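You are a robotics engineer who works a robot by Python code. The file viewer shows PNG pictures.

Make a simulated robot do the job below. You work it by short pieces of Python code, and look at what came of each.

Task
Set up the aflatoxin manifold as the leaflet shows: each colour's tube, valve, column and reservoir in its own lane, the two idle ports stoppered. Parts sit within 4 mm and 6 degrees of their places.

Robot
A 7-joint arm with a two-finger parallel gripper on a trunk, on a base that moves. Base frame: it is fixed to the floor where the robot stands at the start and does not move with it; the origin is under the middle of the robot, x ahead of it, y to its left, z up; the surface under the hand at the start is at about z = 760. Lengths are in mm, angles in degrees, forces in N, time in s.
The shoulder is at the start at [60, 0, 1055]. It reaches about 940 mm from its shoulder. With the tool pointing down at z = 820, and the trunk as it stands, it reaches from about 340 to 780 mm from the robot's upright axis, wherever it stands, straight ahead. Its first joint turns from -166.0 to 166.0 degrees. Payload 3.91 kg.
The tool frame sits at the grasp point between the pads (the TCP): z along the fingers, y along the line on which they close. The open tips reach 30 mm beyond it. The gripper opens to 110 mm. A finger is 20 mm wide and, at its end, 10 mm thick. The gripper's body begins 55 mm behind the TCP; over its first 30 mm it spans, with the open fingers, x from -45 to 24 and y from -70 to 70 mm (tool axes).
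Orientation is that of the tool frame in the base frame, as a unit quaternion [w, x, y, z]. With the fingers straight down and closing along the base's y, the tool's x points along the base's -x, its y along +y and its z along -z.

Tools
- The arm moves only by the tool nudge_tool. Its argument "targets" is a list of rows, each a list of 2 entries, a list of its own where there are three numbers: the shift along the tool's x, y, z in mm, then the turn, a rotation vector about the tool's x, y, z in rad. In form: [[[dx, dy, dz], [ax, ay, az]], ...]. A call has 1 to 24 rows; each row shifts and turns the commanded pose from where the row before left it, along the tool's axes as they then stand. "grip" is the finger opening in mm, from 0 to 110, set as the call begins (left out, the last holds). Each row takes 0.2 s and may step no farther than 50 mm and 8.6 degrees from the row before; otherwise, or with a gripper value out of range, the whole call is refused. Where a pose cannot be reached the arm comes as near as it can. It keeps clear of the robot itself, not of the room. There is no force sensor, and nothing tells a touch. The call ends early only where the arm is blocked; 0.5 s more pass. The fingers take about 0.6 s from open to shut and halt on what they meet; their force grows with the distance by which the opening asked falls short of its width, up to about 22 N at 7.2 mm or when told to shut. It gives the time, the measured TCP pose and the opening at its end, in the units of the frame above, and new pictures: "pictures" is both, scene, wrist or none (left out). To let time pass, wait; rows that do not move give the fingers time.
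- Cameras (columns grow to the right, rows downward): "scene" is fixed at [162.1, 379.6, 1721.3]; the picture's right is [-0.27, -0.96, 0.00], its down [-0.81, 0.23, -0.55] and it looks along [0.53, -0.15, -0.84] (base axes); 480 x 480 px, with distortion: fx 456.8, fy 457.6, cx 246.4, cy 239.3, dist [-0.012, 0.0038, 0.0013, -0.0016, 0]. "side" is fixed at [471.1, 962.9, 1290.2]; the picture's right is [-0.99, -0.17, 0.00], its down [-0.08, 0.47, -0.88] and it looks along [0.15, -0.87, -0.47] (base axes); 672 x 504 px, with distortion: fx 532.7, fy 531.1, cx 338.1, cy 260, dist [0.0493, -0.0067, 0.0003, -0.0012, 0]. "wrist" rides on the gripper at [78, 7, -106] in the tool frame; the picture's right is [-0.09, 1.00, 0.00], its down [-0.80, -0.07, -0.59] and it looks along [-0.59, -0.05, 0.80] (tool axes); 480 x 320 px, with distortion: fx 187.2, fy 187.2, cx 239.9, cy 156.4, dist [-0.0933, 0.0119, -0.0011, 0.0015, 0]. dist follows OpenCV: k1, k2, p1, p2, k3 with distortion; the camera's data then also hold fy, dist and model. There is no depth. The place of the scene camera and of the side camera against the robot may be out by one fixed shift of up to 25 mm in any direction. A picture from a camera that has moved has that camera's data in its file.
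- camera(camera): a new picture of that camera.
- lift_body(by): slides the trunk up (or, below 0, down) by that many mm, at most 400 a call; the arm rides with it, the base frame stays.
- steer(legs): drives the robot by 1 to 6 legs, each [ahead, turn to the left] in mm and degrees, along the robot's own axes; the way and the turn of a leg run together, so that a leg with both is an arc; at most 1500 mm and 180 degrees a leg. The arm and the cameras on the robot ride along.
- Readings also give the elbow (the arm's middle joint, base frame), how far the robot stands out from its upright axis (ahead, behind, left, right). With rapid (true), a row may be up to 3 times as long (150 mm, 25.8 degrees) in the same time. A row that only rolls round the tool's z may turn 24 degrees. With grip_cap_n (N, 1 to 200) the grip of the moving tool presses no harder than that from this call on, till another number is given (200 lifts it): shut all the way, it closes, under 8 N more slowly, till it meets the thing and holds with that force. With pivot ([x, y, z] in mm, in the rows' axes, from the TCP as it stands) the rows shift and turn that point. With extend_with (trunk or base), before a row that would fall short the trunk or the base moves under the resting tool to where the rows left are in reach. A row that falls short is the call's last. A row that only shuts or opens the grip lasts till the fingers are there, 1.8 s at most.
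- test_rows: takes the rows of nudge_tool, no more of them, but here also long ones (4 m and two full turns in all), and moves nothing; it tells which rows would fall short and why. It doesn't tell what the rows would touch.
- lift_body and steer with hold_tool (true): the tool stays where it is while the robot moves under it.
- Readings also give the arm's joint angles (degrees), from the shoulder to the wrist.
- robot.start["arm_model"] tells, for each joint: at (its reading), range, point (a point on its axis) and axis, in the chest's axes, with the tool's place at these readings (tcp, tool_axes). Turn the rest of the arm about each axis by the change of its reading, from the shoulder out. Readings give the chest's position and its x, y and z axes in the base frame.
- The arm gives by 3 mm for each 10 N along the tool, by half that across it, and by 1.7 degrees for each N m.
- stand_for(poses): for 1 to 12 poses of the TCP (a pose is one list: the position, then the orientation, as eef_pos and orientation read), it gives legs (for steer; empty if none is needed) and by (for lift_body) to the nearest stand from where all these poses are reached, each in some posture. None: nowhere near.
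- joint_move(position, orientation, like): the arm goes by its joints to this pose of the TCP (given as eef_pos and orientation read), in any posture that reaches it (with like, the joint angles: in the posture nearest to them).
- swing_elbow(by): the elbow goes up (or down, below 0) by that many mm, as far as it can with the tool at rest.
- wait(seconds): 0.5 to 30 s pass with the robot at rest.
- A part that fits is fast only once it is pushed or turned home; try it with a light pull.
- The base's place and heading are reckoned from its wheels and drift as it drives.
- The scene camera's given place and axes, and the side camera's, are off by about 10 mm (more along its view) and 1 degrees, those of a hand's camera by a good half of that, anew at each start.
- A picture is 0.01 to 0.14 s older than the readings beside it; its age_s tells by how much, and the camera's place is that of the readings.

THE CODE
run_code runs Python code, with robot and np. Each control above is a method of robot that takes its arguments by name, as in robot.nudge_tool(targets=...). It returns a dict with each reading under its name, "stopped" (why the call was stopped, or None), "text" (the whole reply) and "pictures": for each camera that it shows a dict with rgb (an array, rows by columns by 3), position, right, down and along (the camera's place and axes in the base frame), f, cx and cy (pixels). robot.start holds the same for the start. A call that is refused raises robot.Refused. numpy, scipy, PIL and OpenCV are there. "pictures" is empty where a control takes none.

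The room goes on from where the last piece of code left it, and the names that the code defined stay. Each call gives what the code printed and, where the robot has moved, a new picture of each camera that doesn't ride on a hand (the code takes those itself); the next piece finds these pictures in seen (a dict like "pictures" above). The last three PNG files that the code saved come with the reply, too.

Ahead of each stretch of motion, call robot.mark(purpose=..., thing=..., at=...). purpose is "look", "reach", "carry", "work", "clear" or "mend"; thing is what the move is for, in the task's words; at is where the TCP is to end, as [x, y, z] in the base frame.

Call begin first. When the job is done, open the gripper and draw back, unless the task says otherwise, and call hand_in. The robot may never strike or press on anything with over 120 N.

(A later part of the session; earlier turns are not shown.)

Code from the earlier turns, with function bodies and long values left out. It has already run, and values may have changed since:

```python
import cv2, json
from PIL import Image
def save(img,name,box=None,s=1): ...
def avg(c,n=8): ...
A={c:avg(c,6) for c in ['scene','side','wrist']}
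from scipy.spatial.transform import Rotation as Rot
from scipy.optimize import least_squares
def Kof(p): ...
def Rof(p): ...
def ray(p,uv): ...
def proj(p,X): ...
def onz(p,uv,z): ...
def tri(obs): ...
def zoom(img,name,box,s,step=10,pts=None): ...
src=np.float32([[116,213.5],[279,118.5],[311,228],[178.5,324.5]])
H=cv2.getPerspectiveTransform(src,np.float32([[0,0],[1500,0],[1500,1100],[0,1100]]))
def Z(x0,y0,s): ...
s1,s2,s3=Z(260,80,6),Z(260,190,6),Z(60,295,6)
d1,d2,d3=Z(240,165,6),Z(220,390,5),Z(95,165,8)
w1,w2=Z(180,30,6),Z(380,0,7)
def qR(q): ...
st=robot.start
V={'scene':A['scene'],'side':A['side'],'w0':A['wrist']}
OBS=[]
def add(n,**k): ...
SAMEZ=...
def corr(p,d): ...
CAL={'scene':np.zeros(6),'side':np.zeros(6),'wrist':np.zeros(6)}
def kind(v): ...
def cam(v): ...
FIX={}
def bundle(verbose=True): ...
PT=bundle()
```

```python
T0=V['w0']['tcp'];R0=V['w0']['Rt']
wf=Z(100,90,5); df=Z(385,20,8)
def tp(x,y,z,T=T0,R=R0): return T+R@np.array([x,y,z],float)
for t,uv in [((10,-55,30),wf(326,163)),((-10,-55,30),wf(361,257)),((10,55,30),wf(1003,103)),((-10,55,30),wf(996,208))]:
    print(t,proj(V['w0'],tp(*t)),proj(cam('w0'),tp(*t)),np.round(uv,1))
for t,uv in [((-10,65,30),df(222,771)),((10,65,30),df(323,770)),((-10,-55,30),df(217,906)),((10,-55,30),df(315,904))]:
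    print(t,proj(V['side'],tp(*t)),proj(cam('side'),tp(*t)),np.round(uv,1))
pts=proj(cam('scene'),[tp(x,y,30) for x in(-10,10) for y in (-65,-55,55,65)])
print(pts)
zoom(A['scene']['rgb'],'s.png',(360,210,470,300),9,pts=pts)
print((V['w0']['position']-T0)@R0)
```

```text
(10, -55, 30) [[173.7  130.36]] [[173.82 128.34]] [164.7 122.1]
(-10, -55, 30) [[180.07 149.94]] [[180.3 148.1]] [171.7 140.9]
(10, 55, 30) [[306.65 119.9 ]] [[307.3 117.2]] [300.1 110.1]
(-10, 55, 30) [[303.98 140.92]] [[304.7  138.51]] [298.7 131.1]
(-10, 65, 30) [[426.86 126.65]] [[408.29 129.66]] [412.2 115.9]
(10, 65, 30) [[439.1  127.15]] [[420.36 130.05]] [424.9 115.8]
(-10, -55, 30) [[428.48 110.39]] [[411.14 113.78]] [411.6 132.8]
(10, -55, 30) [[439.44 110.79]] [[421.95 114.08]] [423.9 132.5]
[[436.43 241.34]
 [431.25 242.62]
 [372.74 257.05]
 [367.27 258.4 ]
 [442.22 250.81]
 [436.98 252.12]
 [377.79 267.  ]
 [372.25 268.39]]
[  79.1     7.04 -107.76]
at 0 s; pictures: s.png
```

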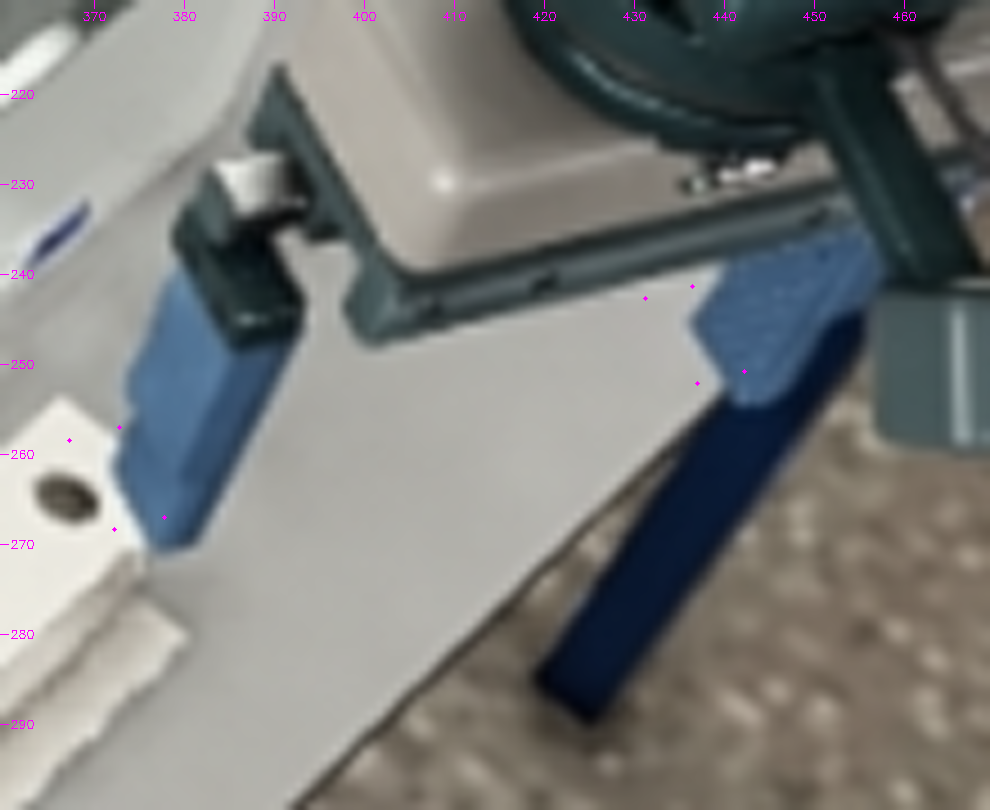

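```python
def addfix(n,X,**k):
    FIX[n]=np.array(X); add(n,**k)
addfix('f1',tp(10,-55,30),w0=wf(326,163),scene=(441,254.7))
addfix('f2',tp(-10,-55,30),w0=wf(361,257),scene=(436.3,245.3))
addfix('f3',tp(10,55,30),w0=wf(1003,103),scene=(381.5,270))
addfix('f4',tp(-10,55,30),w0=wf(996,208))
addfix('f5',tp(-10,65,30),side=df(217,906),scene=(372.0,261))
addfix('f6',tp(10,65,30),side=df(315,904),scene=(376.5,270.7))
import inspect
def bundle(verbose=True):
    names=sorted({o[0] for o in OBS if o[0] not in FIX}); ix={n:i for i,n in enumerate(names)}
    X0=np.array([tri([(cam(v),uv) for m,v,uv in OBS if m==n])[0] for n in names])
    views=sorted({o[1] for o in OBS})
    def res(x,show=False):
        C={'scene':x[:6],'side':x[6:12],'wrist':x[12:18]}; X=x[18:].reshape(-1,3); r=[]
        for v in views:
            p=corr(V[v],C[kind(v)]); oo=[o for o in OBS if o[1]==v]
            e=proj(p,[FIX[o[0]] if o[0] in FIX else X[ix[o[0]]] for o in oo])-np.array([o[2] for o in oo])
            if show: print(v,'rms',np.sqrt((e**2).mean()).round(2),[(o[0],k.round(1)) for o,k in zip(oo,e) if np.abs(k).max()>0.8])
            w=np.array([0.7 if o[0] in FIX else 0.35 for o in oo])[:,None]
            r+=list((e/w).ravel())
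        for k in ['scene','side']: r+=list(C[k][:3]/18)+list(C[k][3:]/1.0)
        r+=list(C['wrist'][:3]/6)+list(C['wrist'][3:]/0.6)
        for g in SAMEZ:
            z=X[[ix[n] for n in g],2]; r+=list((z-z.mean())/0.3)
        return np.array(r)
    s=least_squares(res,np.r_[CAL['scene'],CAL['side'],CAL['wrist'],X0.ravel()],loss='soft_l1',f_scale=2,x_scale='jac')
    CAL['scene'],CAL['side'],CAL['wrist']=s.x[:6],s.x[6:12],s.x[12:18]
    res(s.x,True); print(CAL)
    return dict(zip(names,s.x[18:].reshape(-1,3)))
PT=bundle()
for n,x in PT.items(): print(n,x.round(1))
```

```text
scene rms 0.25 [('ft_nl', array([1. , 0.5])), ('f5', array([-0.9,  0.2]))]
side rms 0.18 [('f5', array([-0.1, -1. ]))]
w0 rms 0.28 [('f1', array([ 0.2, -0.8])), ('f2', array([0.3, 0.8]))]
{'scene': array([ 7.88, 13.47,  6.25, -0.89, -0.39,  0.24]), 'side': array([18.61, -0.81, -0.15, -0.52, -0.29, -0.52]), 'wrist': array([ 6.37,  7.23,  3.22,  0.06,  0.04, -0.21])}
H0 [473.8 176.7 817.1]
H1 [494.5 136.6 817.2]
H2 [516.   96.8 817.2]
H3 [548.8  37.4 817.1]
H4 [569.3  -2.7 817.1]
H5 [590.5 -42.6 817.1]
R_b [1085.9  -12.8  853.7]
R_r [1130.3 -102.3  853.7]
R_y [1107.8  -56.9  853.7]
c_b [1012.     4.6  836.3]
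c_g [1055.7  -84.3  836.3]
c_r [1033.5  -39.4  836.2]
c_y [1077.5 -128.8  836.3]
ft_fl [665.1 142.9 763.4]
ft_nl [601.6 112.2 763.5]
ft_nr [ 723.4 -137.   763.4]
handle [532.3  67.5 861.8]
knob [ 970.7 -257.4  823.5]
leaf_bl [586.1 402.3 763.2]
lid_nr [1008.9 -418.2  801.2]
lm_b [ 985.4 -341.9  801.2]
lm_g [ 962.1 -303.5  801.2]
lm_r [ 904.  -204.4  801.2]
lm_y [ 928.3 -245.2  801.2]
rb_fl [496.2 212.4 764.4]
rb_nl [431.2 177.7 764.3]
rb_nr [569.7 -79.6 764.4]
st1 [449.4 448.6 795.1]
t_b [467.8 523.6 865.3]
t_g [556.  566.7 865.2]
t_r [511.7 544.9 865.3]
t_y [423.5 501.8 865.2]
tm_b [683.4 -89.7 785.2]
tm_g [662.6 -48.4 785.2]
tm_r [613.4  52.1 785.2]
tm_y [633.8  11.2 785.2]
tray_c [396.1 390.2 779. ]
tray_d [661.1 519.6 779.1]
v_b [494.  470.9 802.4]
v_g [405.5 427.3 802.5]
v_r [537.9 492.2 802.4]
v_y [626.4 535.8 802.4]
at 0 s; pictures: none, as the robot has not moved
```

```python
th=np.radians(26.3); U=np.array([np.cos(th),np.sin(th),0]); W=np.array([-np.sin(th),np.cos(th),0]); EZ=np.array([0,0,1.])
def uv(X): X=np.array(X); return np.array([X@U,X@W,X[2]])
def xy(u,v,z): return u*U+v*W+z*EZ
for n,x in PT.items(): print(n,uv(x).round(1))
sc,sd,w0=cam('scene'),cam('side'),cam('w0')
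print('tank top')
for a,b in [(s2(258,470),d1(604,402)),(s2(100,315),d1(288,455)),(s1(640,520),d1(104,112)),(s1(830,660),d1(365,88)),(s2(232,640),d1(618,795)),(s2(55,462),d1(312,848))]:
    X,e=tri([(sc,a),(sd,b)]); print(uv(X),e)
print('table edge',[uv(onz(sc,q,762)) for q in [s2(900,557),s2(298,1139)]],uv(onz(sd,d1(445,12),762)))
print('leaf top',uv(tri([(sc,(116,213.5)),(sd,(171,252.5))])[0]),uv(tri([(sc,(279,118.5)),(sd,(171.5,149.5))])[0]))
zoom(A['side']['rgb'],'d2.png',(480,0,672,504),2,step=20)
zoom(A['scene']['rgb'],'s.png',(280,400,480,480),5)
zoom(A['scene']['rgb'],'s2.png',(262,160,408,302),8)
```

```text
H0 [503.1 -51.5 817.1]
H1 [503.8 -96.7 817.2]
H2 [ 505.4 -141.8  817.2]
H3 [ 508.6 -209.7  817.1]
H4 [ 509.2 -254.6  817.1]
H5 [ 510.5 -299.9  817.1]
R_b [ 967.8 -492.6  853.7]
R_r [ 968.  -592.5  853.7]
R_y [ 967.9 -541.9  853.7]
c_b [ 909.3 -444.2  836.3]
c_g [ 909.  -543.3  836.3]
c_r [ 909.1 -493.2  836.2]
c_y [ 908.9 -592.9  836.3]
ft_fl [ 659.5 -166.6  763.4]
ft_nl [ 589.  -166.   763.5]
ft_nr [ 587.9 -443.3  763.4]
handle [ 507.1 -175.4  861.8]
knob [ 756.2 -660.9  823.5]
leaf_bl [703.7 101.  763.2]
lid_nr [ 719.2 -821.9  801.2]
lm_b [ 731.9 -743.1  801.2]
lm_g [ 728.  -698.4  801.2]
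lm_r [ 719.9 -583.8  801.2]
lm_y [ 723.6 -631.1  801.2]
rb_fl [539.  -29.4 764.4]
rb_nl [465.3 -31.7 764.3]
rb_nr [ 475.4 -323.7  764.4]
st1 [601.6 203.  795.1]
t_b [651.4 262.1 865.3]
t_g [749.6 261.7 865.2]
t_r [700.2 261.7 865.3]
t_y [602.  262.3 865.2]
tm_b [ 572.9 -383.2  785.2]
tm_g [ 572.6 -337.   785.2]
tm_r [ 573.  -225.   785.2]
tm_y [ 573.2 -270.8  785.2]
tray_c [528.  174.3 779. ]
tray_d [822.9 172.9 779.1]
v_b [651.5 203.3 802.4]
v_g [552.9 203.4 802.5]
v_r [700.3 202.9 802.4]
v_y [798.9 202.8 802.4]
tank top
[ 577.5 -143.7  901.4] [array([-0.3, -1.6]), array([1.6, 1. ])]
[ 666.74 -154.91  890.65] [array([-0.5, -2.7]), array([2.9, 1.9])]
[ 672.26 -467.03  893.09] [array([0. , 0.2]), array([-0.2, -0.1])]
[ 574.72 -464.63  893.13] [array([0.1, 0.5]), array([-0.4, -0.3])]
[ 574.63 -148.47  765.81] [array([-0. , -0.1]), array([0.1, 0.1])]
[ 674.12 -149.92  766.78] [array([0.2, 1.1]), array([-1.2, -0.8])]
table edge [array([ 424.65, -372.7 ,  762.  ]), array([425.7 , -29.37, 762.  ])] [ 420.23 -938.17  762.  ]
leaf top [ 852.28   95.73 1020.71] [ 836.84 -318.77 1022.16]
at 0 s; pictures: d2.png, s.png, s2.png
```

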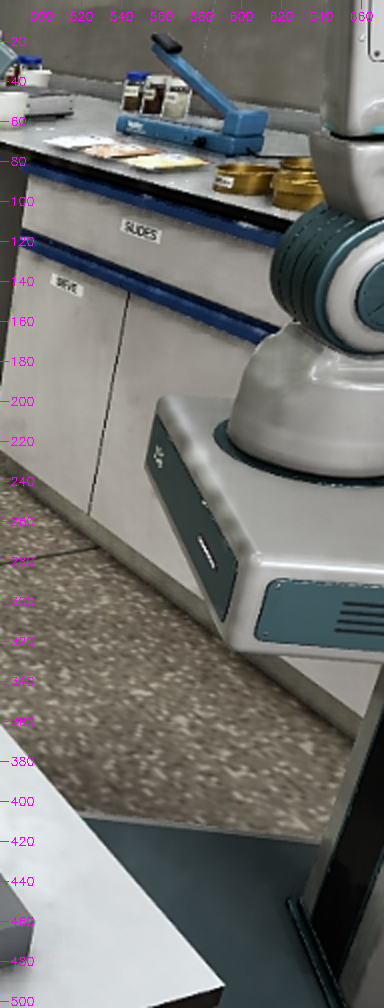

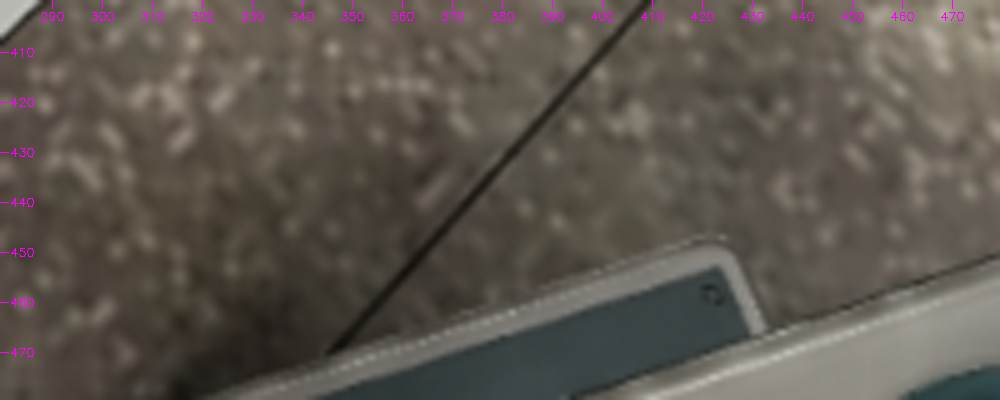

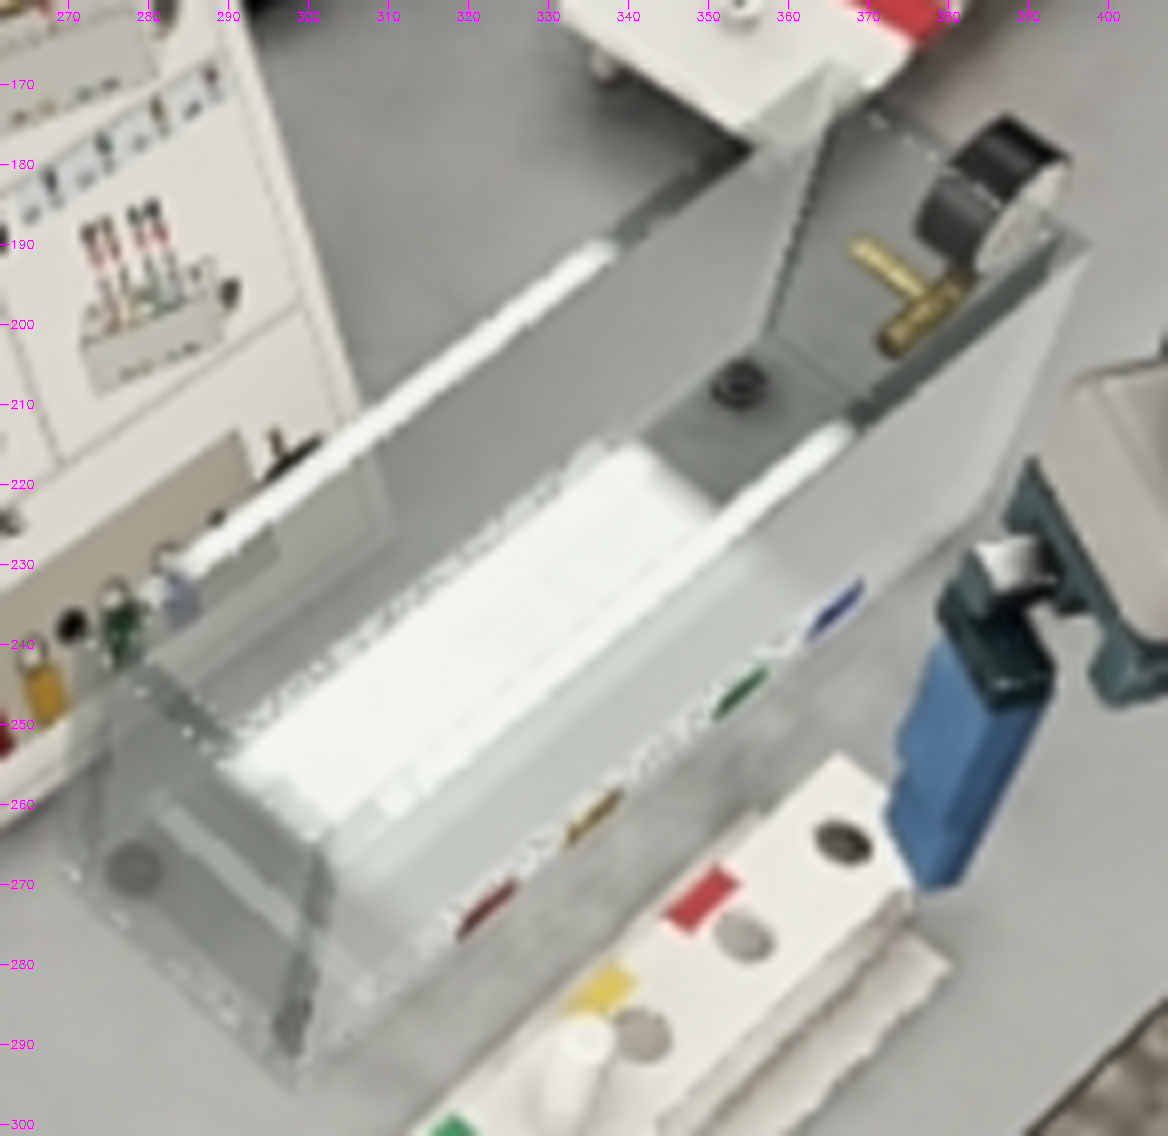

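```python
def ony(p,q,y):
    d=ray(p,q); return p['position']+d*(y-p['position'][1])/d[1]
for y in (120,140,160,180,200):
    print(y,ony(sd,(597,278),y),ony(sd,(595,325),y),ony(sd,(560,199),-y),ony(sd,(552,232),-y))
print([onz(sc,(424,447),z) for z in (150,200,250,300)])
print([onz(sc,(394,480),z) for z in (800,850,880)])
def overlay(p,name,box,s,lines=[],pts=[],img=None,step=10):
    x0,y0,x1,y1=box
    zoom(p['rgb'] if img is None else img,name,box,s,step=step)
    im=np.array(Image.open(name))
    f=lambda q:(int(round((q[0]-x0+.5)*s*16)),int(round((q[1]-y0+.5)*s*16)))
    for L in lines:
        L=np.array(L,float); Q=[]
        for a,b in zip(L[:-1],L[1:]): Q+=list(np.linspace(a,b,8 if np.linalg.norm(a-b)>20 else 2))
        q=proj(p,Q)
        for a,b in zip(q[:-1],q[1:]): cv2.line(im,f(a),f(b),(255,0,255),1,cv2.LINE_AA,4)
    if len(pts):
        for q in proj(p,pts): cv2.circle(im,f(q),32,(255,0,255),-1,cv2.LINE_AA,4)
    Image.fromarray(im).save(name)
def rect(u,v,du,dv,z,a=0):
    c,s=np.cos(np.radians(a)),np.sin(np.radians(a))
    return [xy(u+c*i*du-s*j*dv,v+s*i*du+c*j*dv,z) for i,j in [(1,1),(1,-1),(-1,-1),(-1,1),(1,1)]]
def tanklines(u,v,a=0,zt=893,hu=49.5,hv=158.5,w=9):
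    T=rect(u,v,hu,hv,zt,a);B=rect(u,v,hu,hv,766,a)
    return [T,rect(u,v,hu-w,hv-w,zt,a),B]+[[t,b] for t,b in zip(T,B)]
L=tanklines(623.8,-306)
overlay(sc,'s2.png',(262,160,408,302),8,L)
overlay(sd,'d2.png',(245,170,355,315),8,L)
overlay(w0,'w2.png',(180,90,320,180),8,L)
```

```text
120 [150.89 120.   842.78] [135.06 120.   749.36] [ 171.12 -120.    890.57] [ 173.52 -120.    816.58]
140 [158.09 140.   853.45] [142.63 140.   762.27] [ 165.9  -140.    883.15] [ 168.35 -140.    807.79]
160 [165.28 160.   864.13] [150.2  160.   775.17] [ 160.68 -160.    875.73] [ 163.17 -160.    799.  ]
180 [172.47 180.   874.81] [157.77 180.   788.07] [ 155.47 -180.    868.31] [ 158.   -180.    790.21]
200 [179.66 200.   885.48] [165.33 200.   800.97] [ 150.25 -200.    860.9 ] [ 152.83 -200.    781.43]
[array([ 250.19, -252.41,  150.  ]), array([ 247.06, -232.31,  200.  ]), array([ 243.92, -212.22,  250.  ]), array([ 240.78, -192.12,  300.  ])]
[array([175.1 ,  86.61, 800.  ]), array([173.85, 102.43, 850.  ]), array([173.1 , 111.92, 880.  ])]
at 0 s; pictures: s2.png, d2.png, w2.png
```

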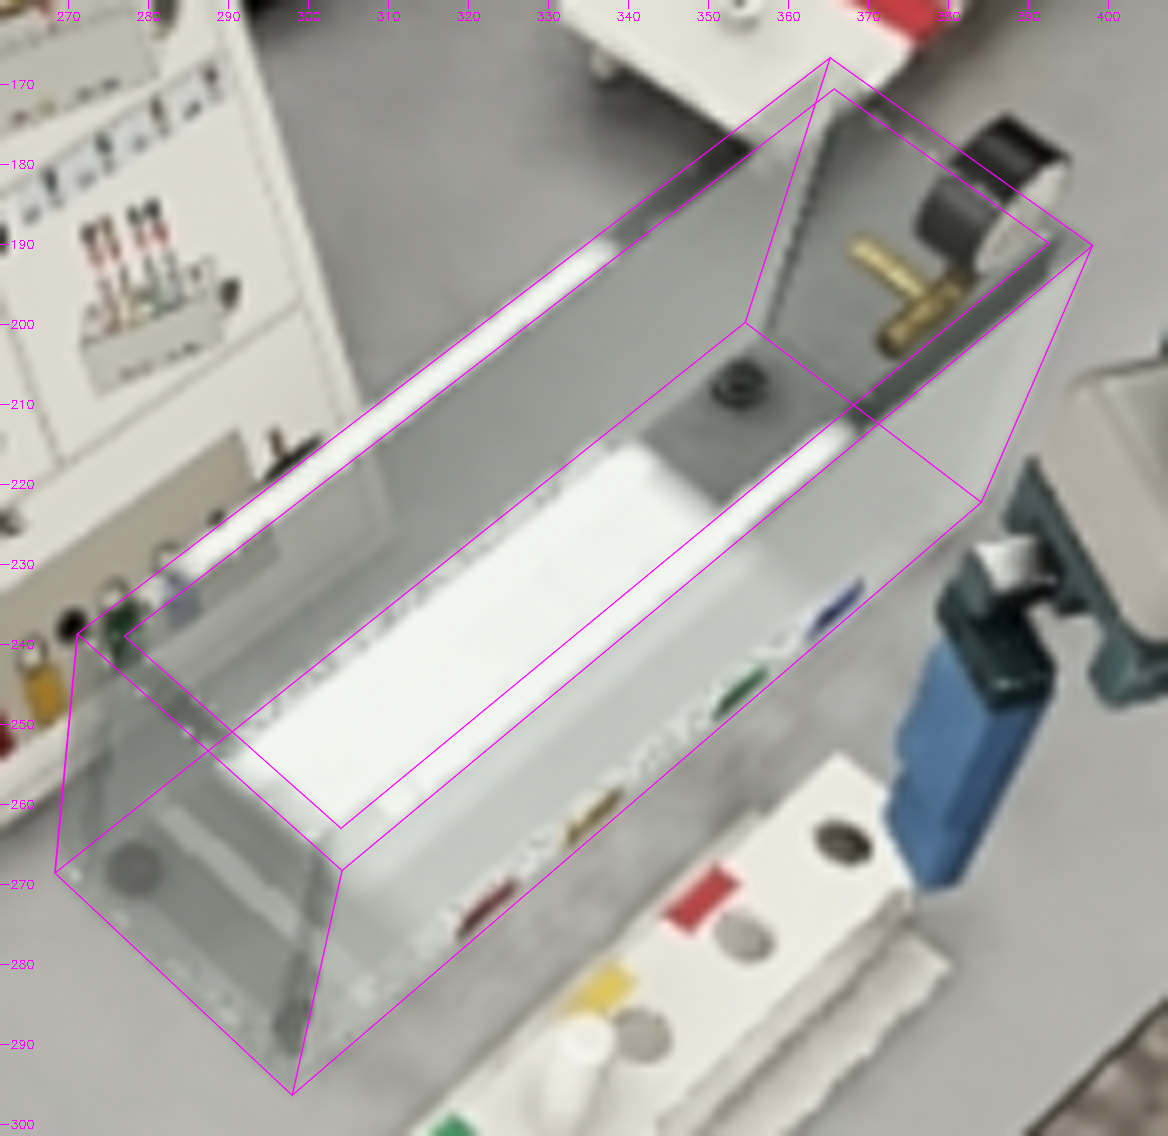

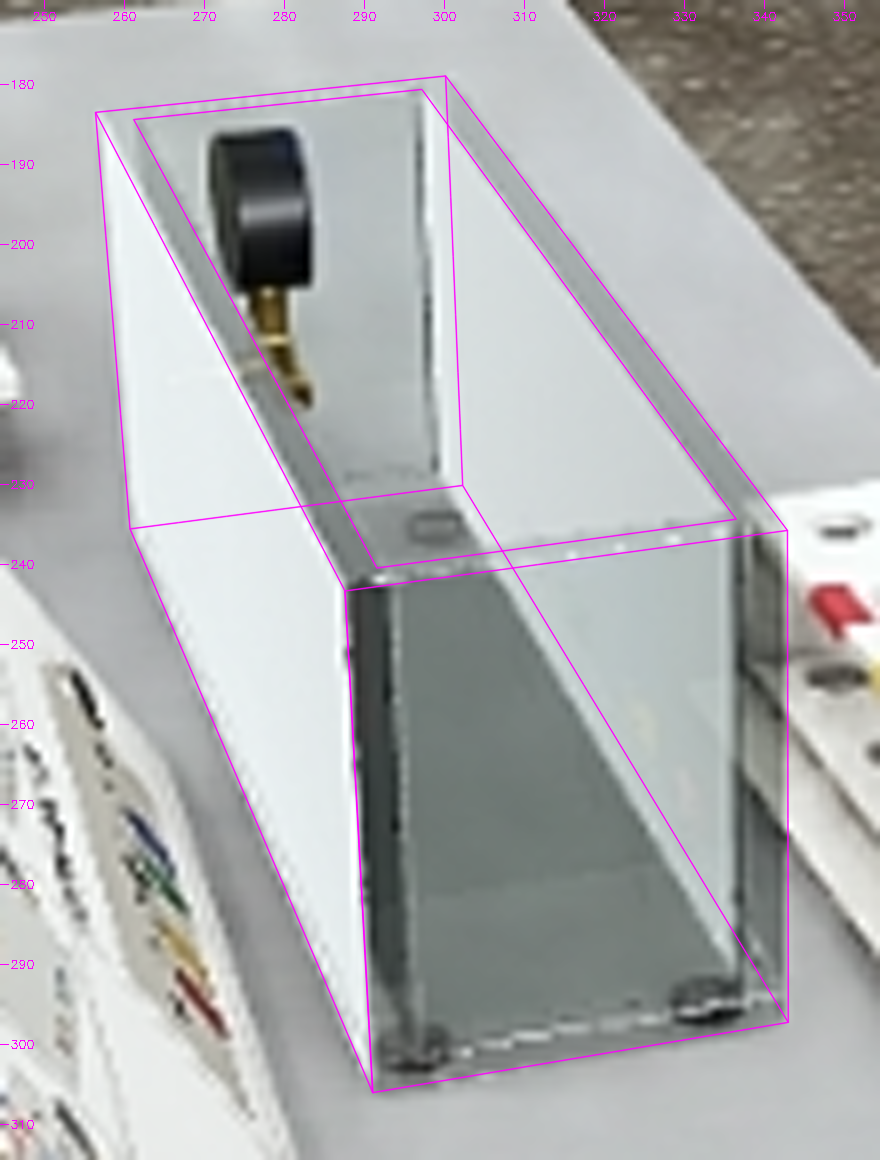

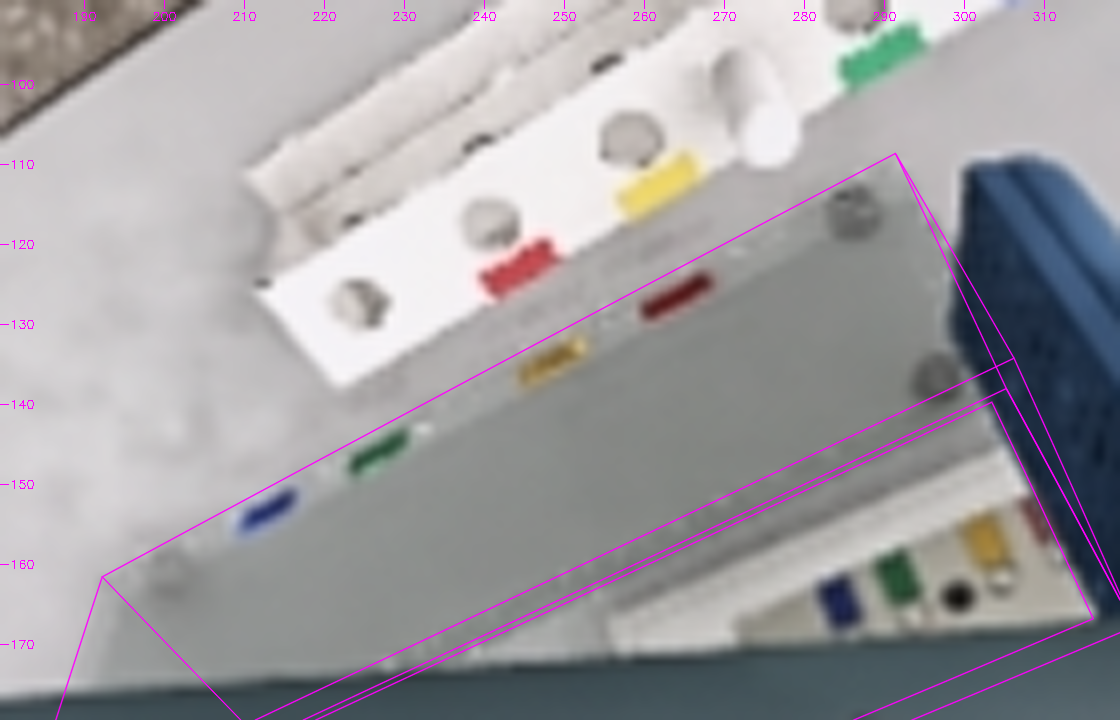

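```python
from scipy.spatial.transform import Slerp
def Rpsi(psi,tilt=0):
    a=np.radians(psi); x=np.array([np.cos(a),np.sin(a),0]); z=np.array([0,0,-1.]); y=np.cross(z,x)
    return np.array([x,y,z]).T@Rot.from_rotvec([0,np.radians(tilt),0]).as_matrix()
def psi_of(R): return np.degrees(np.arctan2(R[1,0],R[0,0]))%360
CMD={'T':np.array([463.6,-0.8,1094.9]),'R':Rpsi(180),'psi':180.}
LOG=[]
def curve(pts,rad):
    # polyline (x,y,z,psi) with rounded corners
    pts=[np.array(p,float) for p in pts]; out=[pts[0]]
    if np.isscalar(rad): rad=[rad]*(len(pts)-2)
    for i in range(1,len(pts)-1):
        a,b,c=pts[i-1:i+2]; la=np.linalg.norm((b-a)[:3])+1e-9; lc=np.linalg.norm((c-b)[:3])+1e-9
        fa=min(rad[i-1]/la,0.5 if i>1 else 0.9); fc=min(rad[i-1]/lc,0.5 if i<len(pts)-2 else 0.9)
        p0=b+(a-b)*fa; p2=b+(c-b)*fc
        for t in np.linspace(0,1,15): out.append((1-t)**2*p0+2*t*(1-t)*b+t*t*p2)
    out.append(pts[-1]); return np.array(out)
def plan(way,rad=40,step=45,dang=8.3,ease=True,start=None):
    s0=np.r_[CMD['T'],CMD['psi']] if start is None else np.array(start,float)
    pts=[s0]
    for w in way: pts.append(np.r_[w[:3],w[3] if len(w)>3 else pts[-1][3]])
    C=curve(pts,rad); d=np.diff(C,axis=0)
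    cost=np.maximum(np.linalg.norm(d[:,:3],axis=1)/step,np.abs(d[:,3])/dang)+1e-12; s=np.r_[0,np.cumsum(cost)]; L=s[-1]
    if ease and L>1.5:
        n=int(np.ceil(L+0.9)); w=np.ones(n); w[0]=0.6; w[-1]=0.5
    else: n=max(1,int(np.ceil(L))); w=np.ones(n)
    t=np.cumsum(w)/w.sum()*L
    return np.array([np.interp(t,s,C[:,k]) for k in range(4)]).T
def rows_of(S,start=None):
    s0=np.r_[CMD['T'],CMD['psi']] if start is None else np.array(start,float)
    T,R=s0[:3],Rpsi(s0[3]); rows=[]
    for s in S:
        R2=Rpsi(s[3]); rows.append([(R.T@(s[:3]-T)).round(3).tolist(),Rot.from_matrix(R.T@R2).as_rotvec().round(6).tolist()]); T,R=s[:3],R2
    return rows
def report(r):
    T=np.array(r['eef_pos']);R=qR(r['orientation'])
    e=Rot.from_matrix(R@Rpsi(CMD['psi']).T).as_rotvec()
    print('t',r['time'],'stop',r['stopped'],'tcp',T,'meas-cmd',(T-CMD['T']).round(1),'rot',np.degrees(e).round(2),'grip',r['grip_width'],'j',r['joint angles'],'chest z',r['chest position'][2])
def go(way,grip=None,pic=None,rad=40,step=45,ease=True,extra=0,**k):
    S=plan(way,rad,step,ease=ease)
    if extra: S=np.vstack([S]+[S[-1]]*extra)
    n=int(np.ceil(len(S)/24))
    for i,Sx in enumerate(np.array_split(S,n)):
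        kw=dict(k)
        if grip is not None and i==0: kw['grip']=grip
        r=robot.nudge_tool(targets=rows_of(Sx),**kw)
        CMD['T']=Sx[-1,:3].copy();CMD['psi']=Sx[-1,3]
        LOG.append((dict(CMD),{a:b for a,b in r.items() if a!='pictures'}))
        if r['stopped']: print(r['text']); report(r); raise RuntimeError('stopped')
    report(r); return r
def grip(g,cap=None):
    kw={} if cap is None else {'grip_cap_n':cap}
    r=robot.nudge_tool(targets=[[[0,0,0],[0,0,0]]],grip=g,**kw); report(r); return r
def snap(name,c='wrist',n=3):
    rs=[robot.camera(camera=c) for i in range(n)]
    p=dict(rs[-1]['pictures'][c]); p['rgb']=np.mean([r['pictures'][c]['rgb'] for r in rs],0).round().astype(np.uint8)
    p['cmdT']=CMD['T'].copy(); p['psi']=CMD['psi']
    if 'eef_pos' in rs[-1]: p['tcp']=np.array(rs[-1]['eef_pos']); p['Rt']=qR(rs[-1]['orientation'])
    V[name]=p; return p
H=PT['handle']; TK=xy(623.6,-305.5,0)
S=plan([[H[0],H[1],960,208],[H[0],H[1],859,208],[H[0],H[1],1020,208],[TK[0],TK[1],1020,26.3],[TK[0],TK[1],872,26.3]],rad=1,step=150,dang=40,ease=False)
print(len(S)); print(robot.test_rows(targets=rows_of(S))['text'])
print(robot.camera(camera='wrist')['text'])
```

```text
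9
every row is in reach
taken
at 0 s; pictures: scene, side
```

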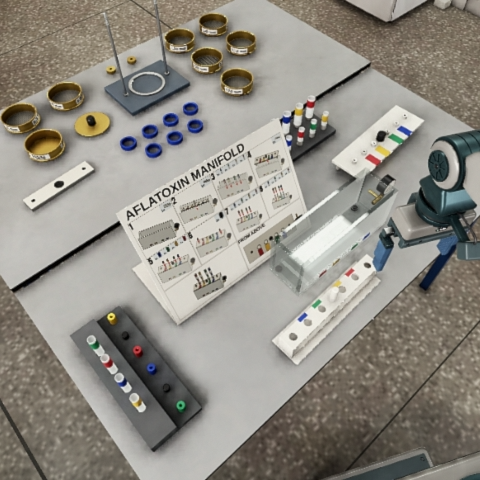

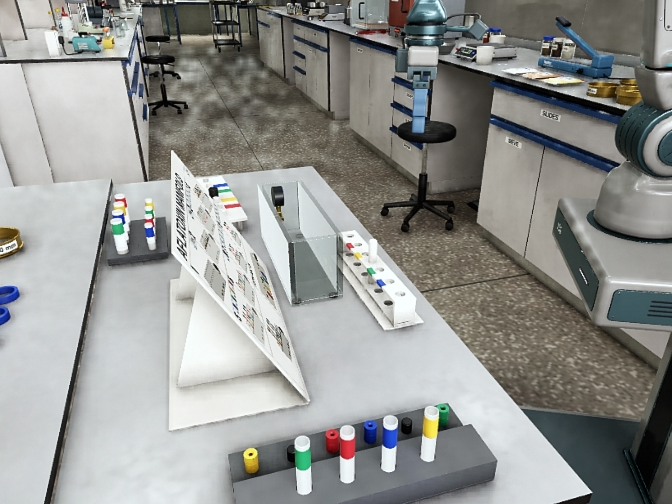

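```python
def snap(name,c='wrist',n=3):
    rs=[robot.camera(camera=c) for i in range(n)]
    p=dict(rs[-1]['pictures'][c]); p['rgb']=np.mean([r['pictures'][c]['rgb'] for r in rs],0).round().astype(np.uint8)
    p['cmdT']=CMD['T'].copy(); p['psi']=CMD['psi']
    r=LOG[-1][1]; p['tcp']=np.array(r['eef_pos']); p['Rt']=qR(r['orientation']); p['grip']=r['grip_width']
    V[name]=p; return p
def grip(g,cap=None):
    kw={} if cap is None else {'grip_cap_n':cap}
    r=robot.nudge_tool(targets=[[[0,0,0],[0,0,0]]],grip=g,**kw); LOG.append((dict(CMD),{a:b for a,b in r.items() if a!='pictures'})); report(r); return r
robot.mark(purpose='reach',thing='tube rack',at=[float(H[0]),float(H[1]),859])
r=go([[H[0],H[1],975,208],[H[0],H[1],915,208]],grip=40)
p=snap('w1'); print((p['position']-p['tcp'])@p['Rt'], Rof(p)@p['Rt'], Rof(V['w0'])@V['w0']['Rt'])
overlay(cam('w1'),'w.png',(0,0,480,200),3,pts=[PT[n] for n in PT if n[0]=='H' or n in('handle','rb_nl','rb_nr','rb_fl') or n[:2] in('tm','ft')],step=20)
```

```text
t 1.7 stop None tcp [531.9  67.5 916. ] meas-cmd [-0.4  0.   1. ] rot [-0.03  0.11  0.13] grip 40.1 j [-8.3, 30.1, -0.1, 109.9, -0.2, 40.2, -19.7] chest z 1054.6
[  79.19    7.8  -108.64] [[-0.09  1.    0.  ]
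 [-0.8  -0.07 -0.59]
 [-0.59 -0.05  0.8 ]] [[-0.09  1.    0.  ]
 [-0.8  -0.07 -0.59]
 [-0.59 -0.05  0.81]]
at 2 s; pictures: scene, side, w.png
```

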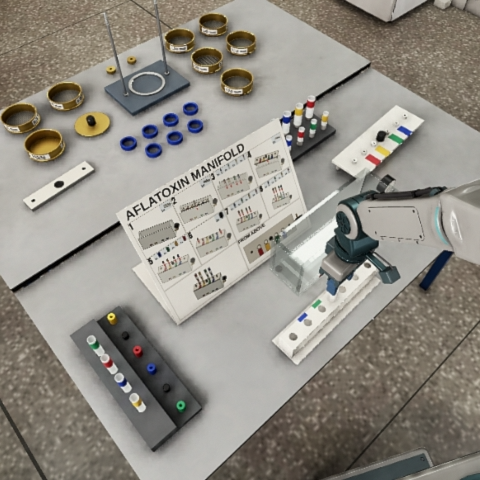

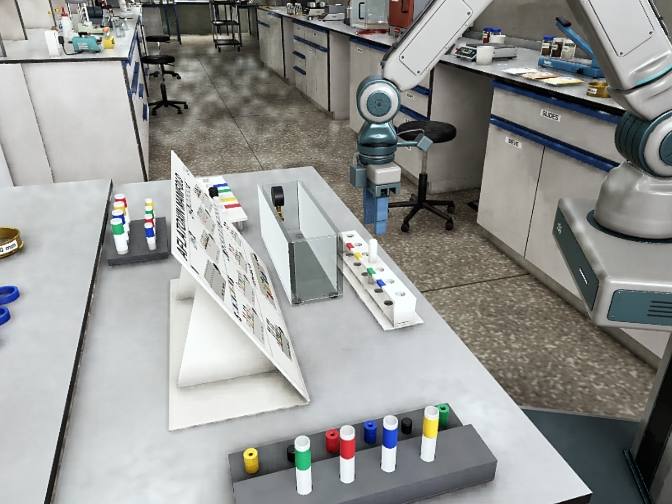

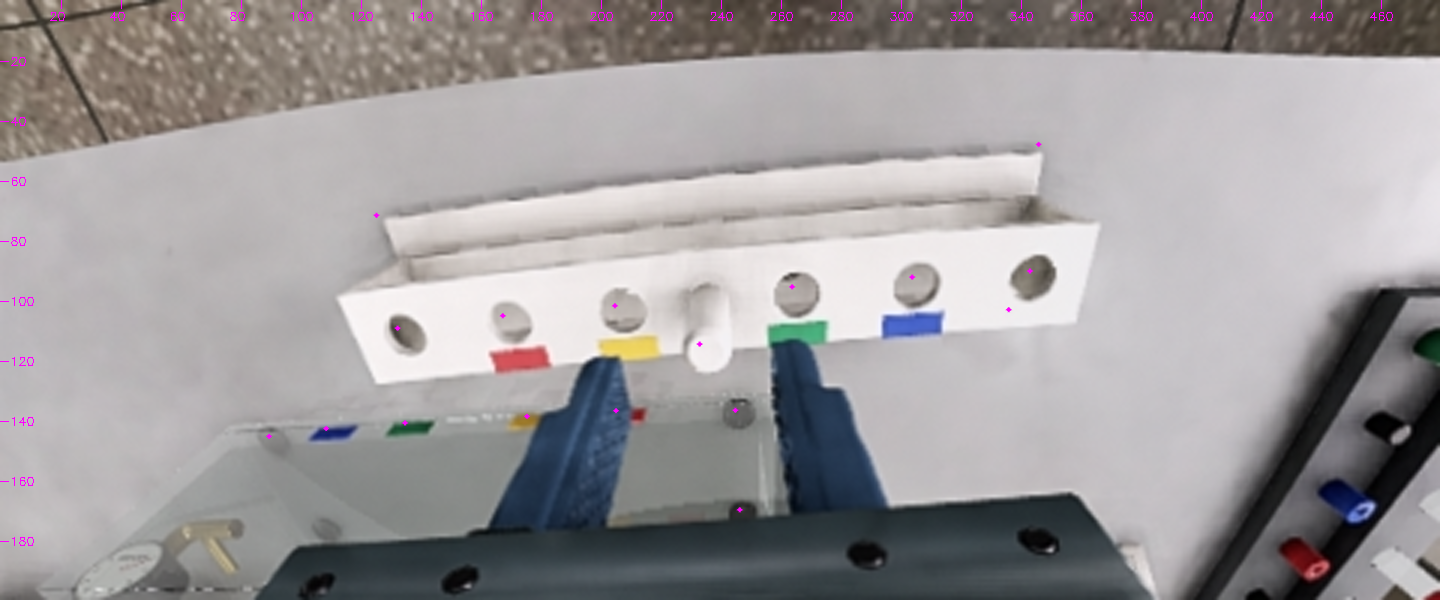

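```python
zoom(V['w1']['rgb'],'w.png',(80,60,250,190),8)
zoom(V['w1']['rgb'],'w2.png',(220,40,380,180),8)
zoom(V['w1']['rgb'],'w3.png',(400,85,480,215),7)
```

```text
at 2 s; pictures: w.png, w2.png, w3.png
```

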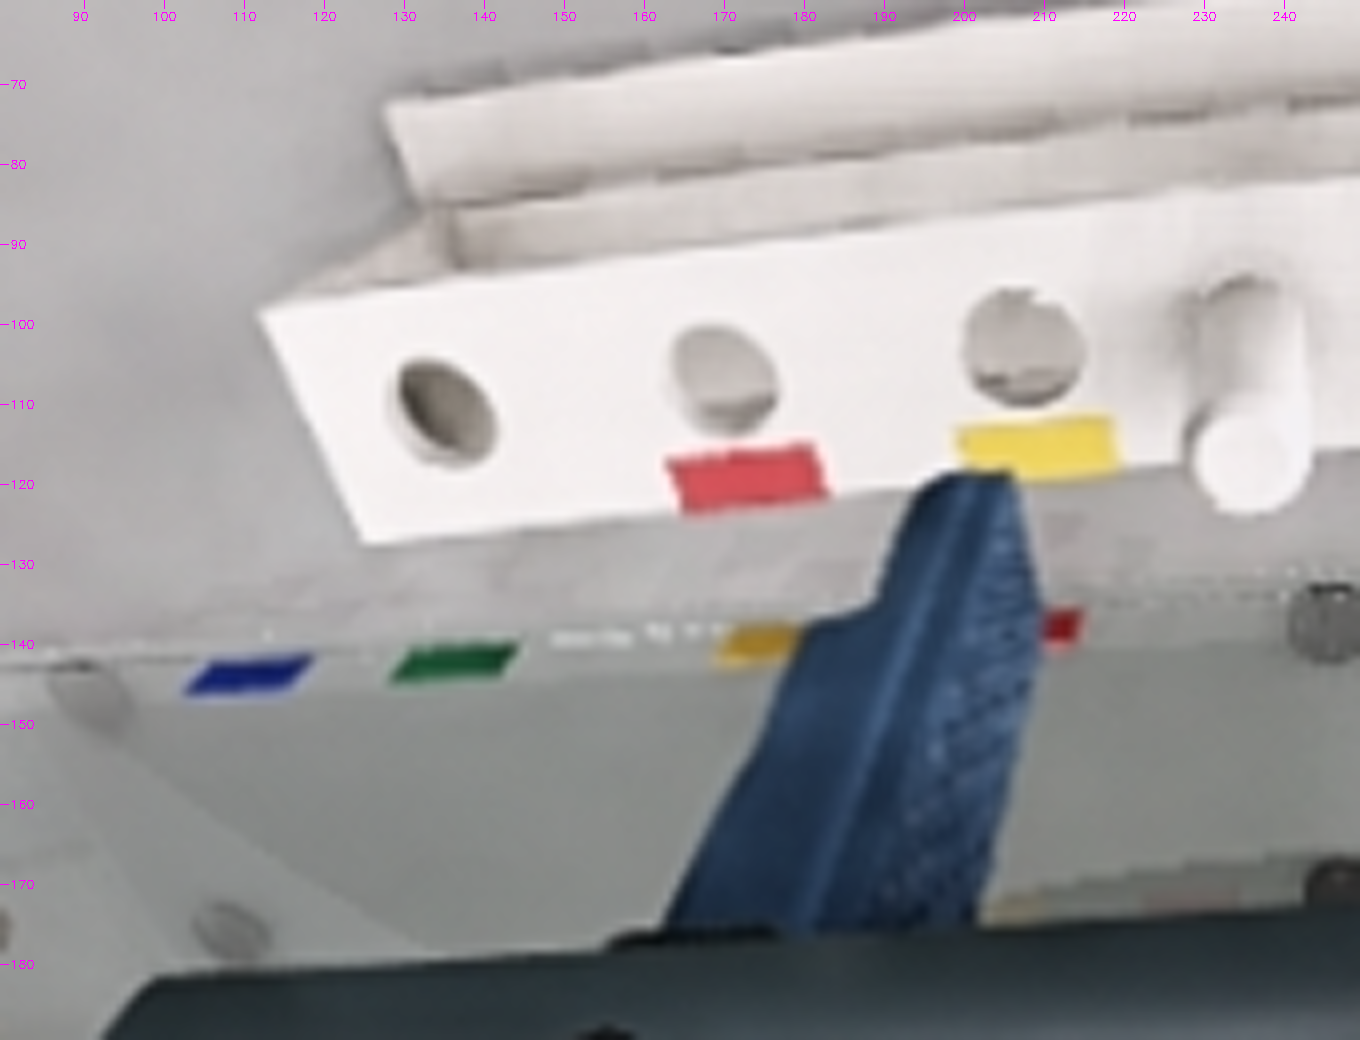

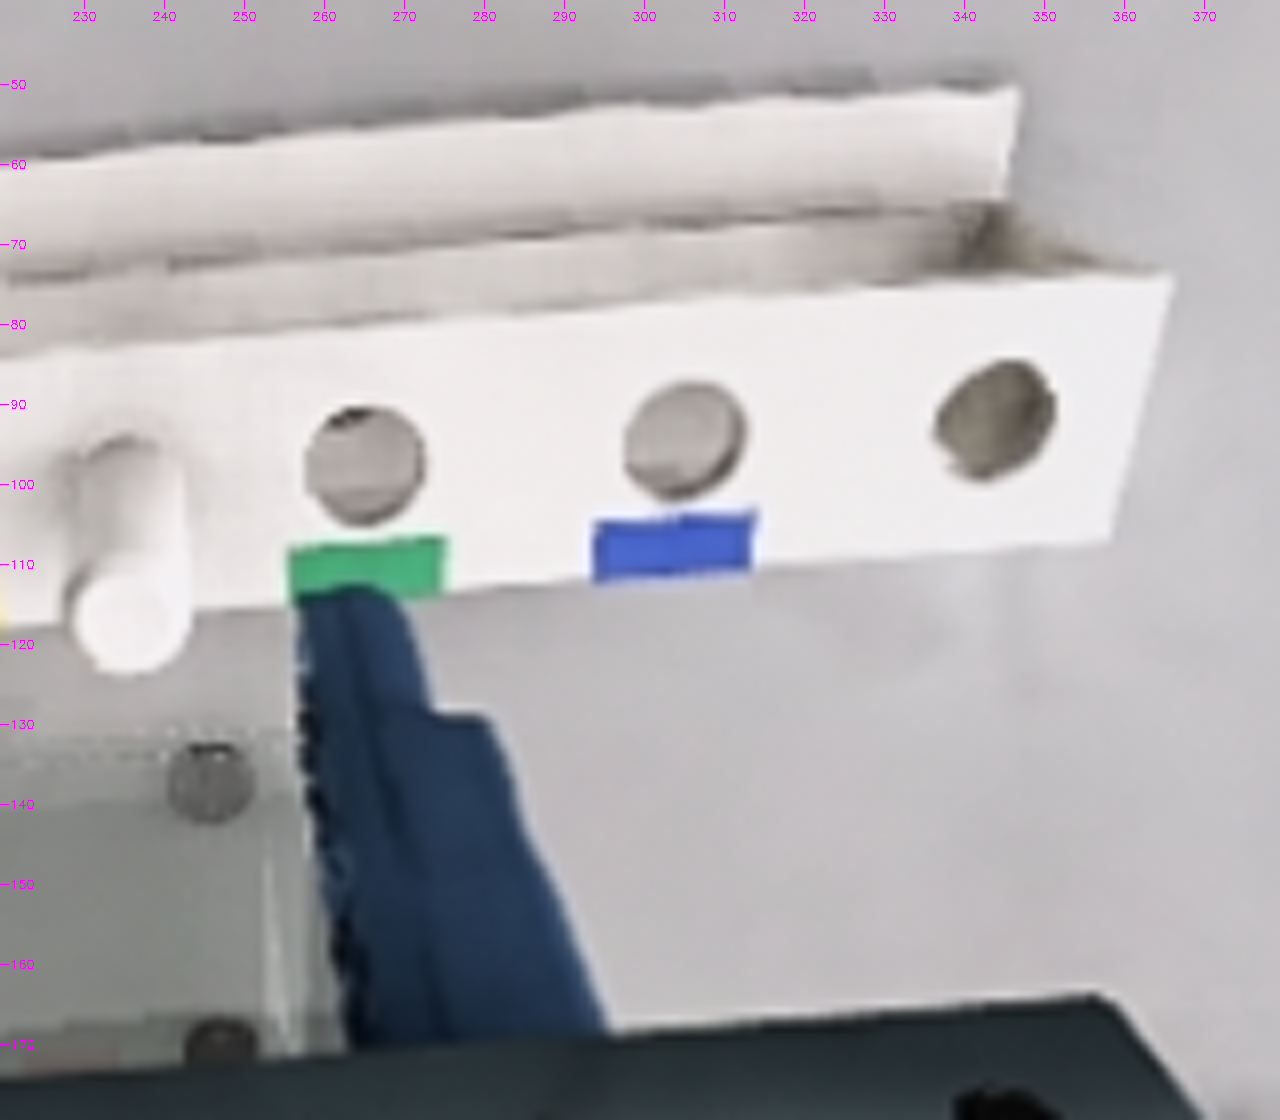

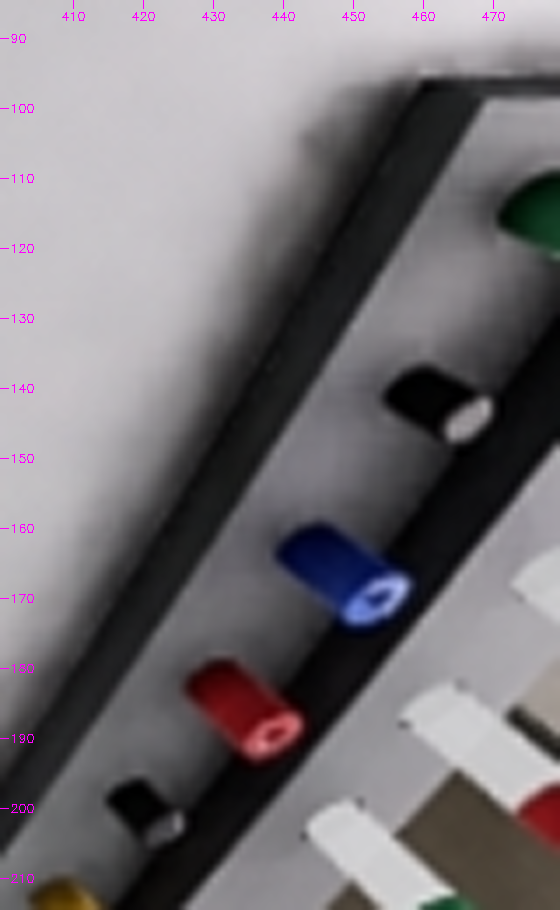

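```python
from scipy.sparse import lil_matrix
a,b,c=Z(80,60,8),Z(220,40,8),Z(400,85,7)
for n,q in [('H5',a(441,414)),('H4',a(720,381)),('H3',a(1023,348)),('H2',b(366,466)),('H1',b(685,441)),('H0',b(995,421)),('handle',b(131,616)),('rb_nr',a(384,103)),('rb_nl',b(1020,88)),('ft_nl',b(211,783)),('ft_nr',a(91,700)),('tm_b',a(250,675)),('tm_g',a(454,663)),('st1',c(468,418)),('v_b',c(377,599)),('v_r',c(274,736)),('tray_c',c(486,97))]: add(n,w1=q)
add('ft_fr',scene=s2(566,107),w1=a(231,931)); SAMEZ[7].append('ft_fr')
# tool-frame points: (view, pose view, point in tool frame, pixel)
TOBS=[]
OBS[:]=[o for o in OBS if o[0] not in FIX]; FIX.clear()
for v,t,q in [('w0',(10,-55,30),wf(326,163)),('w0',(-10,-55,30),wf(361,257)),('w0',(10,55,30),wf(1003,103)),('w0',(-10,55,30),wf(996,208)),
  ('scene',(10,-55,30),(441,254.7)),('scene',(-10,-55,30),(436.3,245.3)),('scene',(10,55,30),(381.5,270)),('scene',(-10,65,30),(372,261)),('scene',(10,65,30),(376.5,270.7)),('side',(-10,65,30),df(217,906)),('side',(10,65,30),df(315,904))]:
    TOBS.append((v,'w0',np.array(t,float),np.array(q)))
for t,q in [((10,-20,30),a(1013,472)),((-10,-20,30),a(1043,620)),((10,20,30),b(297,594))]: TOBS.append(('w1','w1',np.array(t,float),np.array(q)))
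M0R=Rot.from_matrix([Rof(V[v])@V[v]['Rt'] for v in('w0','w1')]).mean().as_matrix(); M0T=np.array([79.,7.4,-108.])
DV={}
def toolpose(v,d=None):
    d=DV.get(v,np.zeros(6)) if d is None else d
    return V[v]['tcp']+d[:3], Rot.from_rotvec(np.radians(d[3:])).as_matrix()@V[v]['Rt']
def wcam(T,R,cw=None,base=None):
    cw=CAL['wrist'] if cw is None else cw
    q=dict(V['w0'] if base is None else base); q['position']=T+R@(M0T+M0R.T@cw[:3])
    q['right'],q['down'],q['along']=Rot.from_rotvec(np.radians(cw[3:])).as_matrix()@M0R@R.T; return q
def cam(v):
    if kind(v)=='wrist': return wcam(*toolpose(v),base=V[v])
    return corr(V[v],CAL[kind(v)])
EXTRA=[]
def bundle(show=True):
    cnt={}
    for o in OBS: cnt[o[0]]=cnt.get(o[0],0)+1
    names=sorted(n for n in cnt if cnt[n]>1); ix={n:i for i,n in enumerate(names)}
    X0=np.array([PT[n] if n in PT else tri([(cam(v),q) for m,v,q in OBS if m==n])[0] for n in names])
    views=sorted({o[1] for o in OBS}|{o[0] for o in TOBS}); wv=sorted({v for v in views if kind(v)=='wrist'}|{o[1] for o in TOBS}); nw=len(wv)
    byv={v:[o for o in OBS if o[1]==v and o[0] in ix] for v in views}
    def res(x,show=False):
        C={'scene':x[:6],'side':x[6:12],'wrist':x[12:18]}; D=dict(zip(wv,x[18:18+6*nw].reshape(-1,6))); X=x[18+6*nw:].reshape(-1,3); r=[]
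        TP={v:toolpose(v,D[v]) for v in wv}
        for v in views:
            p=wcam(*TP[v],C['wrist'],V[v]) if kind(v)=='wrist' else corr(V[v],C[kind(v)])
            oo=byv[v]; tt=[o for o in TOBS if o[0]==v]
            e=proj(p,[X[ix[o[0]]] for o in oo]+[TP[o[1]][0]+TP[o[1]][1]@o[2] for o in tt])-np.array([o[2] for o in oo]+[o[3] for o in tt])
            if show: print(v,'rms',np.sqrt((e**2).mean()).round(2),[(o,k.round(1)) for o,k in zip([o[0] for o in oo]+[tuple(o[2].tolist()) for o in tt],e) if np.abs(k).max()>0.8],D.get(v,''))
            r.append((e/np.array([0.3]*len(oo)+[0.6]*len(tt))[:,None]).ravel())
        for k in ['scene','side']: r+=[C[k][:3]/18,C[k][3:]/1.0]
        r+=[C['wrist'][:3]/6,C['wrist'][3:]/0.6]
        for v in wv: r+=[D[v][:3]/0.6,D[v][3:]/0.15]
        for g in SAMEZ:
            z=X[[ix[n] for n in g if n in ix],2]; r.append((z-z.mean())/0.2)
        for f in EXTRA: r.append(np.atleast_1d(f(lambda n:X[ix[n]])))
        return np.concatenate(r)
    s=least_squares(res,np.r_[CAL['scene'],CAL['side'],CAL['wrist'],np.ravel([DV.get(v,np.zeros(6)) for v in wv]),X0.ravel()],loss='soft_l1',f_scale=2,x_scale='jac',max_nfev=30)
    CAL['scene'],CAL['side'],CAL['wrist']=s.x[:6],s.x[6:12],s.x[12:18]
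    DV.update(zip(wv,s.x[18:18+6*nw].reshape(-1,6)))
    if show: res(s.x,True); print(CAL)
    PT.update(zip(names,s.x[18+6*nw:].reshape(-1,3)))
bundle()
for n,x in PT.items(): print(n,uv(x).round(1),end='; ')
print(PT['handle'])
```

```text
scene rms 0.25 [('ft_nl', array([1.3, 0.6]))] 
side rms 0.21 [((-10.0, 65.0, 30.0), array([ 0.1, -1.1]))] 
w0 rms 0.31 [((-10.0, -55.0, 30.0), array([0.3, 0.9])), ((-10.0, 55.0, 30.0), array([-1.1,  0.9]))] [ 0.49  0.77 -0.09  0.03 -0.04  0.06]
w1 rms 0.38 [((10.0, -20.0, 30.0), array([ 0.2, -1. ])), ((-10.0, -20.0, 30.0), array([0.8, 1.6]))] [-0.45 -0.77  0.09 -0.09  0.06 -0.07]
{'scene': array([ 9.36, 11.86, -0.58, -0.76, -0.05,  0.33]), 'side': array([19.26,  0.3 , -9.91, -0.39, -0.15, -0.35]), 'wrist': array([ 5.43,  7.11,  2.95, -0.09, -0.26, -0.13])}
H0 [504.3 -48.9 814.9]; H1 [505.6 -94.4 814.9]; H2 [ 507.3 -140.   814.9]; H3 [ 510.1 -207.6  814.9]; H4 [ 511.4 -253.4  814.9]; H5 [ 513.  -298.8  814.8]; R_b [ 974.7 -491.3  850.7]; R_r [ 975.  -591.6  850.7]; R_y [ 974.8 -540.8  850.7]; c_b [ 915.5 -442.8  833.3]; c_g [ 915.5 -542.3  833.3]; c_r [ 915.4 -492.   833.2]; c_y [ 915.5 -592.   833.3]; ft_fl [ 662.6 -163.9  760.4]; ft_nl [ 591.  -163.9  760.5]; ft_nr [ 591.7 -442.9  760.5]; handle [ 508.8 -173.4  860. ]; knob [ 761.8 -660.9  820.3]; leaf_bl [706.2 106.1 761.1]; lid_nr [ 725.1 -822.2  797.8]; lm_b [ 737.6 -743.3  797.8]; lm_g [ 733.6 -698.5  797.8]; lm_r [ 725.  -583.6  797.8]; lm_y [ 728.9 -631.1  797.8]; rb_fl [540.5 -26.  762.1]; rb_nl [466.4 -28.6 762.1]; rb_nr [ 476.7 -322.1  762.1]; st1 [602.7 208.4 793.4]; t_b [652.8 267.9 864.2]; t_g [751.9 267.9 864.2]; t_r [702.1 267.7 864.2]; t_y [603.  267.8 864.2]; tm_b [ 576.1 -382.1  781.9]; tm_g [ 575.9 -336.4  781.9]; tm_r [ 575.7 -223.4  781.9]; tm_y [ 576.1 -269.5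  781.9]; tray_c [528.5 179.  777. ]; tray_d [826.1 179.  777.1]; v_b [653.1 208.9 800.9]; v_g [553.6 208.5 800.9]; v_r [702.5 208.8 800.9]; v_y [801.9 209.1 800.9]; ft_fr [ 662.3 -443.3  760.4]; [532.97  70.04 859.97]
at 2 s; pictures: none, as the robot has not moved
```

```python
H=PT['handle'].copy()
robot.mark(purpose='reach',thing='tube rack',at=[float(H[0]),float(H[1]),857])
go([[H[0]+0.6,H[1]+0.5,895,208.3],[H[0]+0.6,H[1]+0.5,856.5,208.3]],rad=10,step=35)
p=snap('w2'); print((p['position']-p['tcp'])@p['Rt'])
zoom(p['rgb'],'w.png',(150,70,320,200),7,pts=proj(cam('w2'),[H,PT['H2'],PT['H3']]))
r=grip(0)
p=snap('w3'); print((p['position']-p['tcp'])@p['Rt'])
zoom(p['rgb'],'w2.png',(40,30,440,200),3,pts=proj(cam('w3'),[H]+[PT['H%d'%i] for i in range(6)]))
```

```text
t 2.7 stop None tcp [533.4  70.8 857.5] meas-cmd [-0.2  0.3  1. ] rot [-0.17  0.19 -0.28] grip 40.1 j [-8.5, 36.8, 0.0, 110.4, -0.3, 32.9, -19.3] chest z 1054.6
[  78.72    6.76 -106.86]
t 3.3 stop None tcp [533.4  70.7 857.6] meas-cmd [-0.2  0.2  1.1] rot [-0.17  0.19 -0.28] grip 15.7 j [-8.5, 36.8, 0.0, 110.4, -0.3, 32.9, -19.3] chest z 1054.5
[  78.8     6.8  -106.86]
at 3 s; pictures: scene, side, w.png, w2.png
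```

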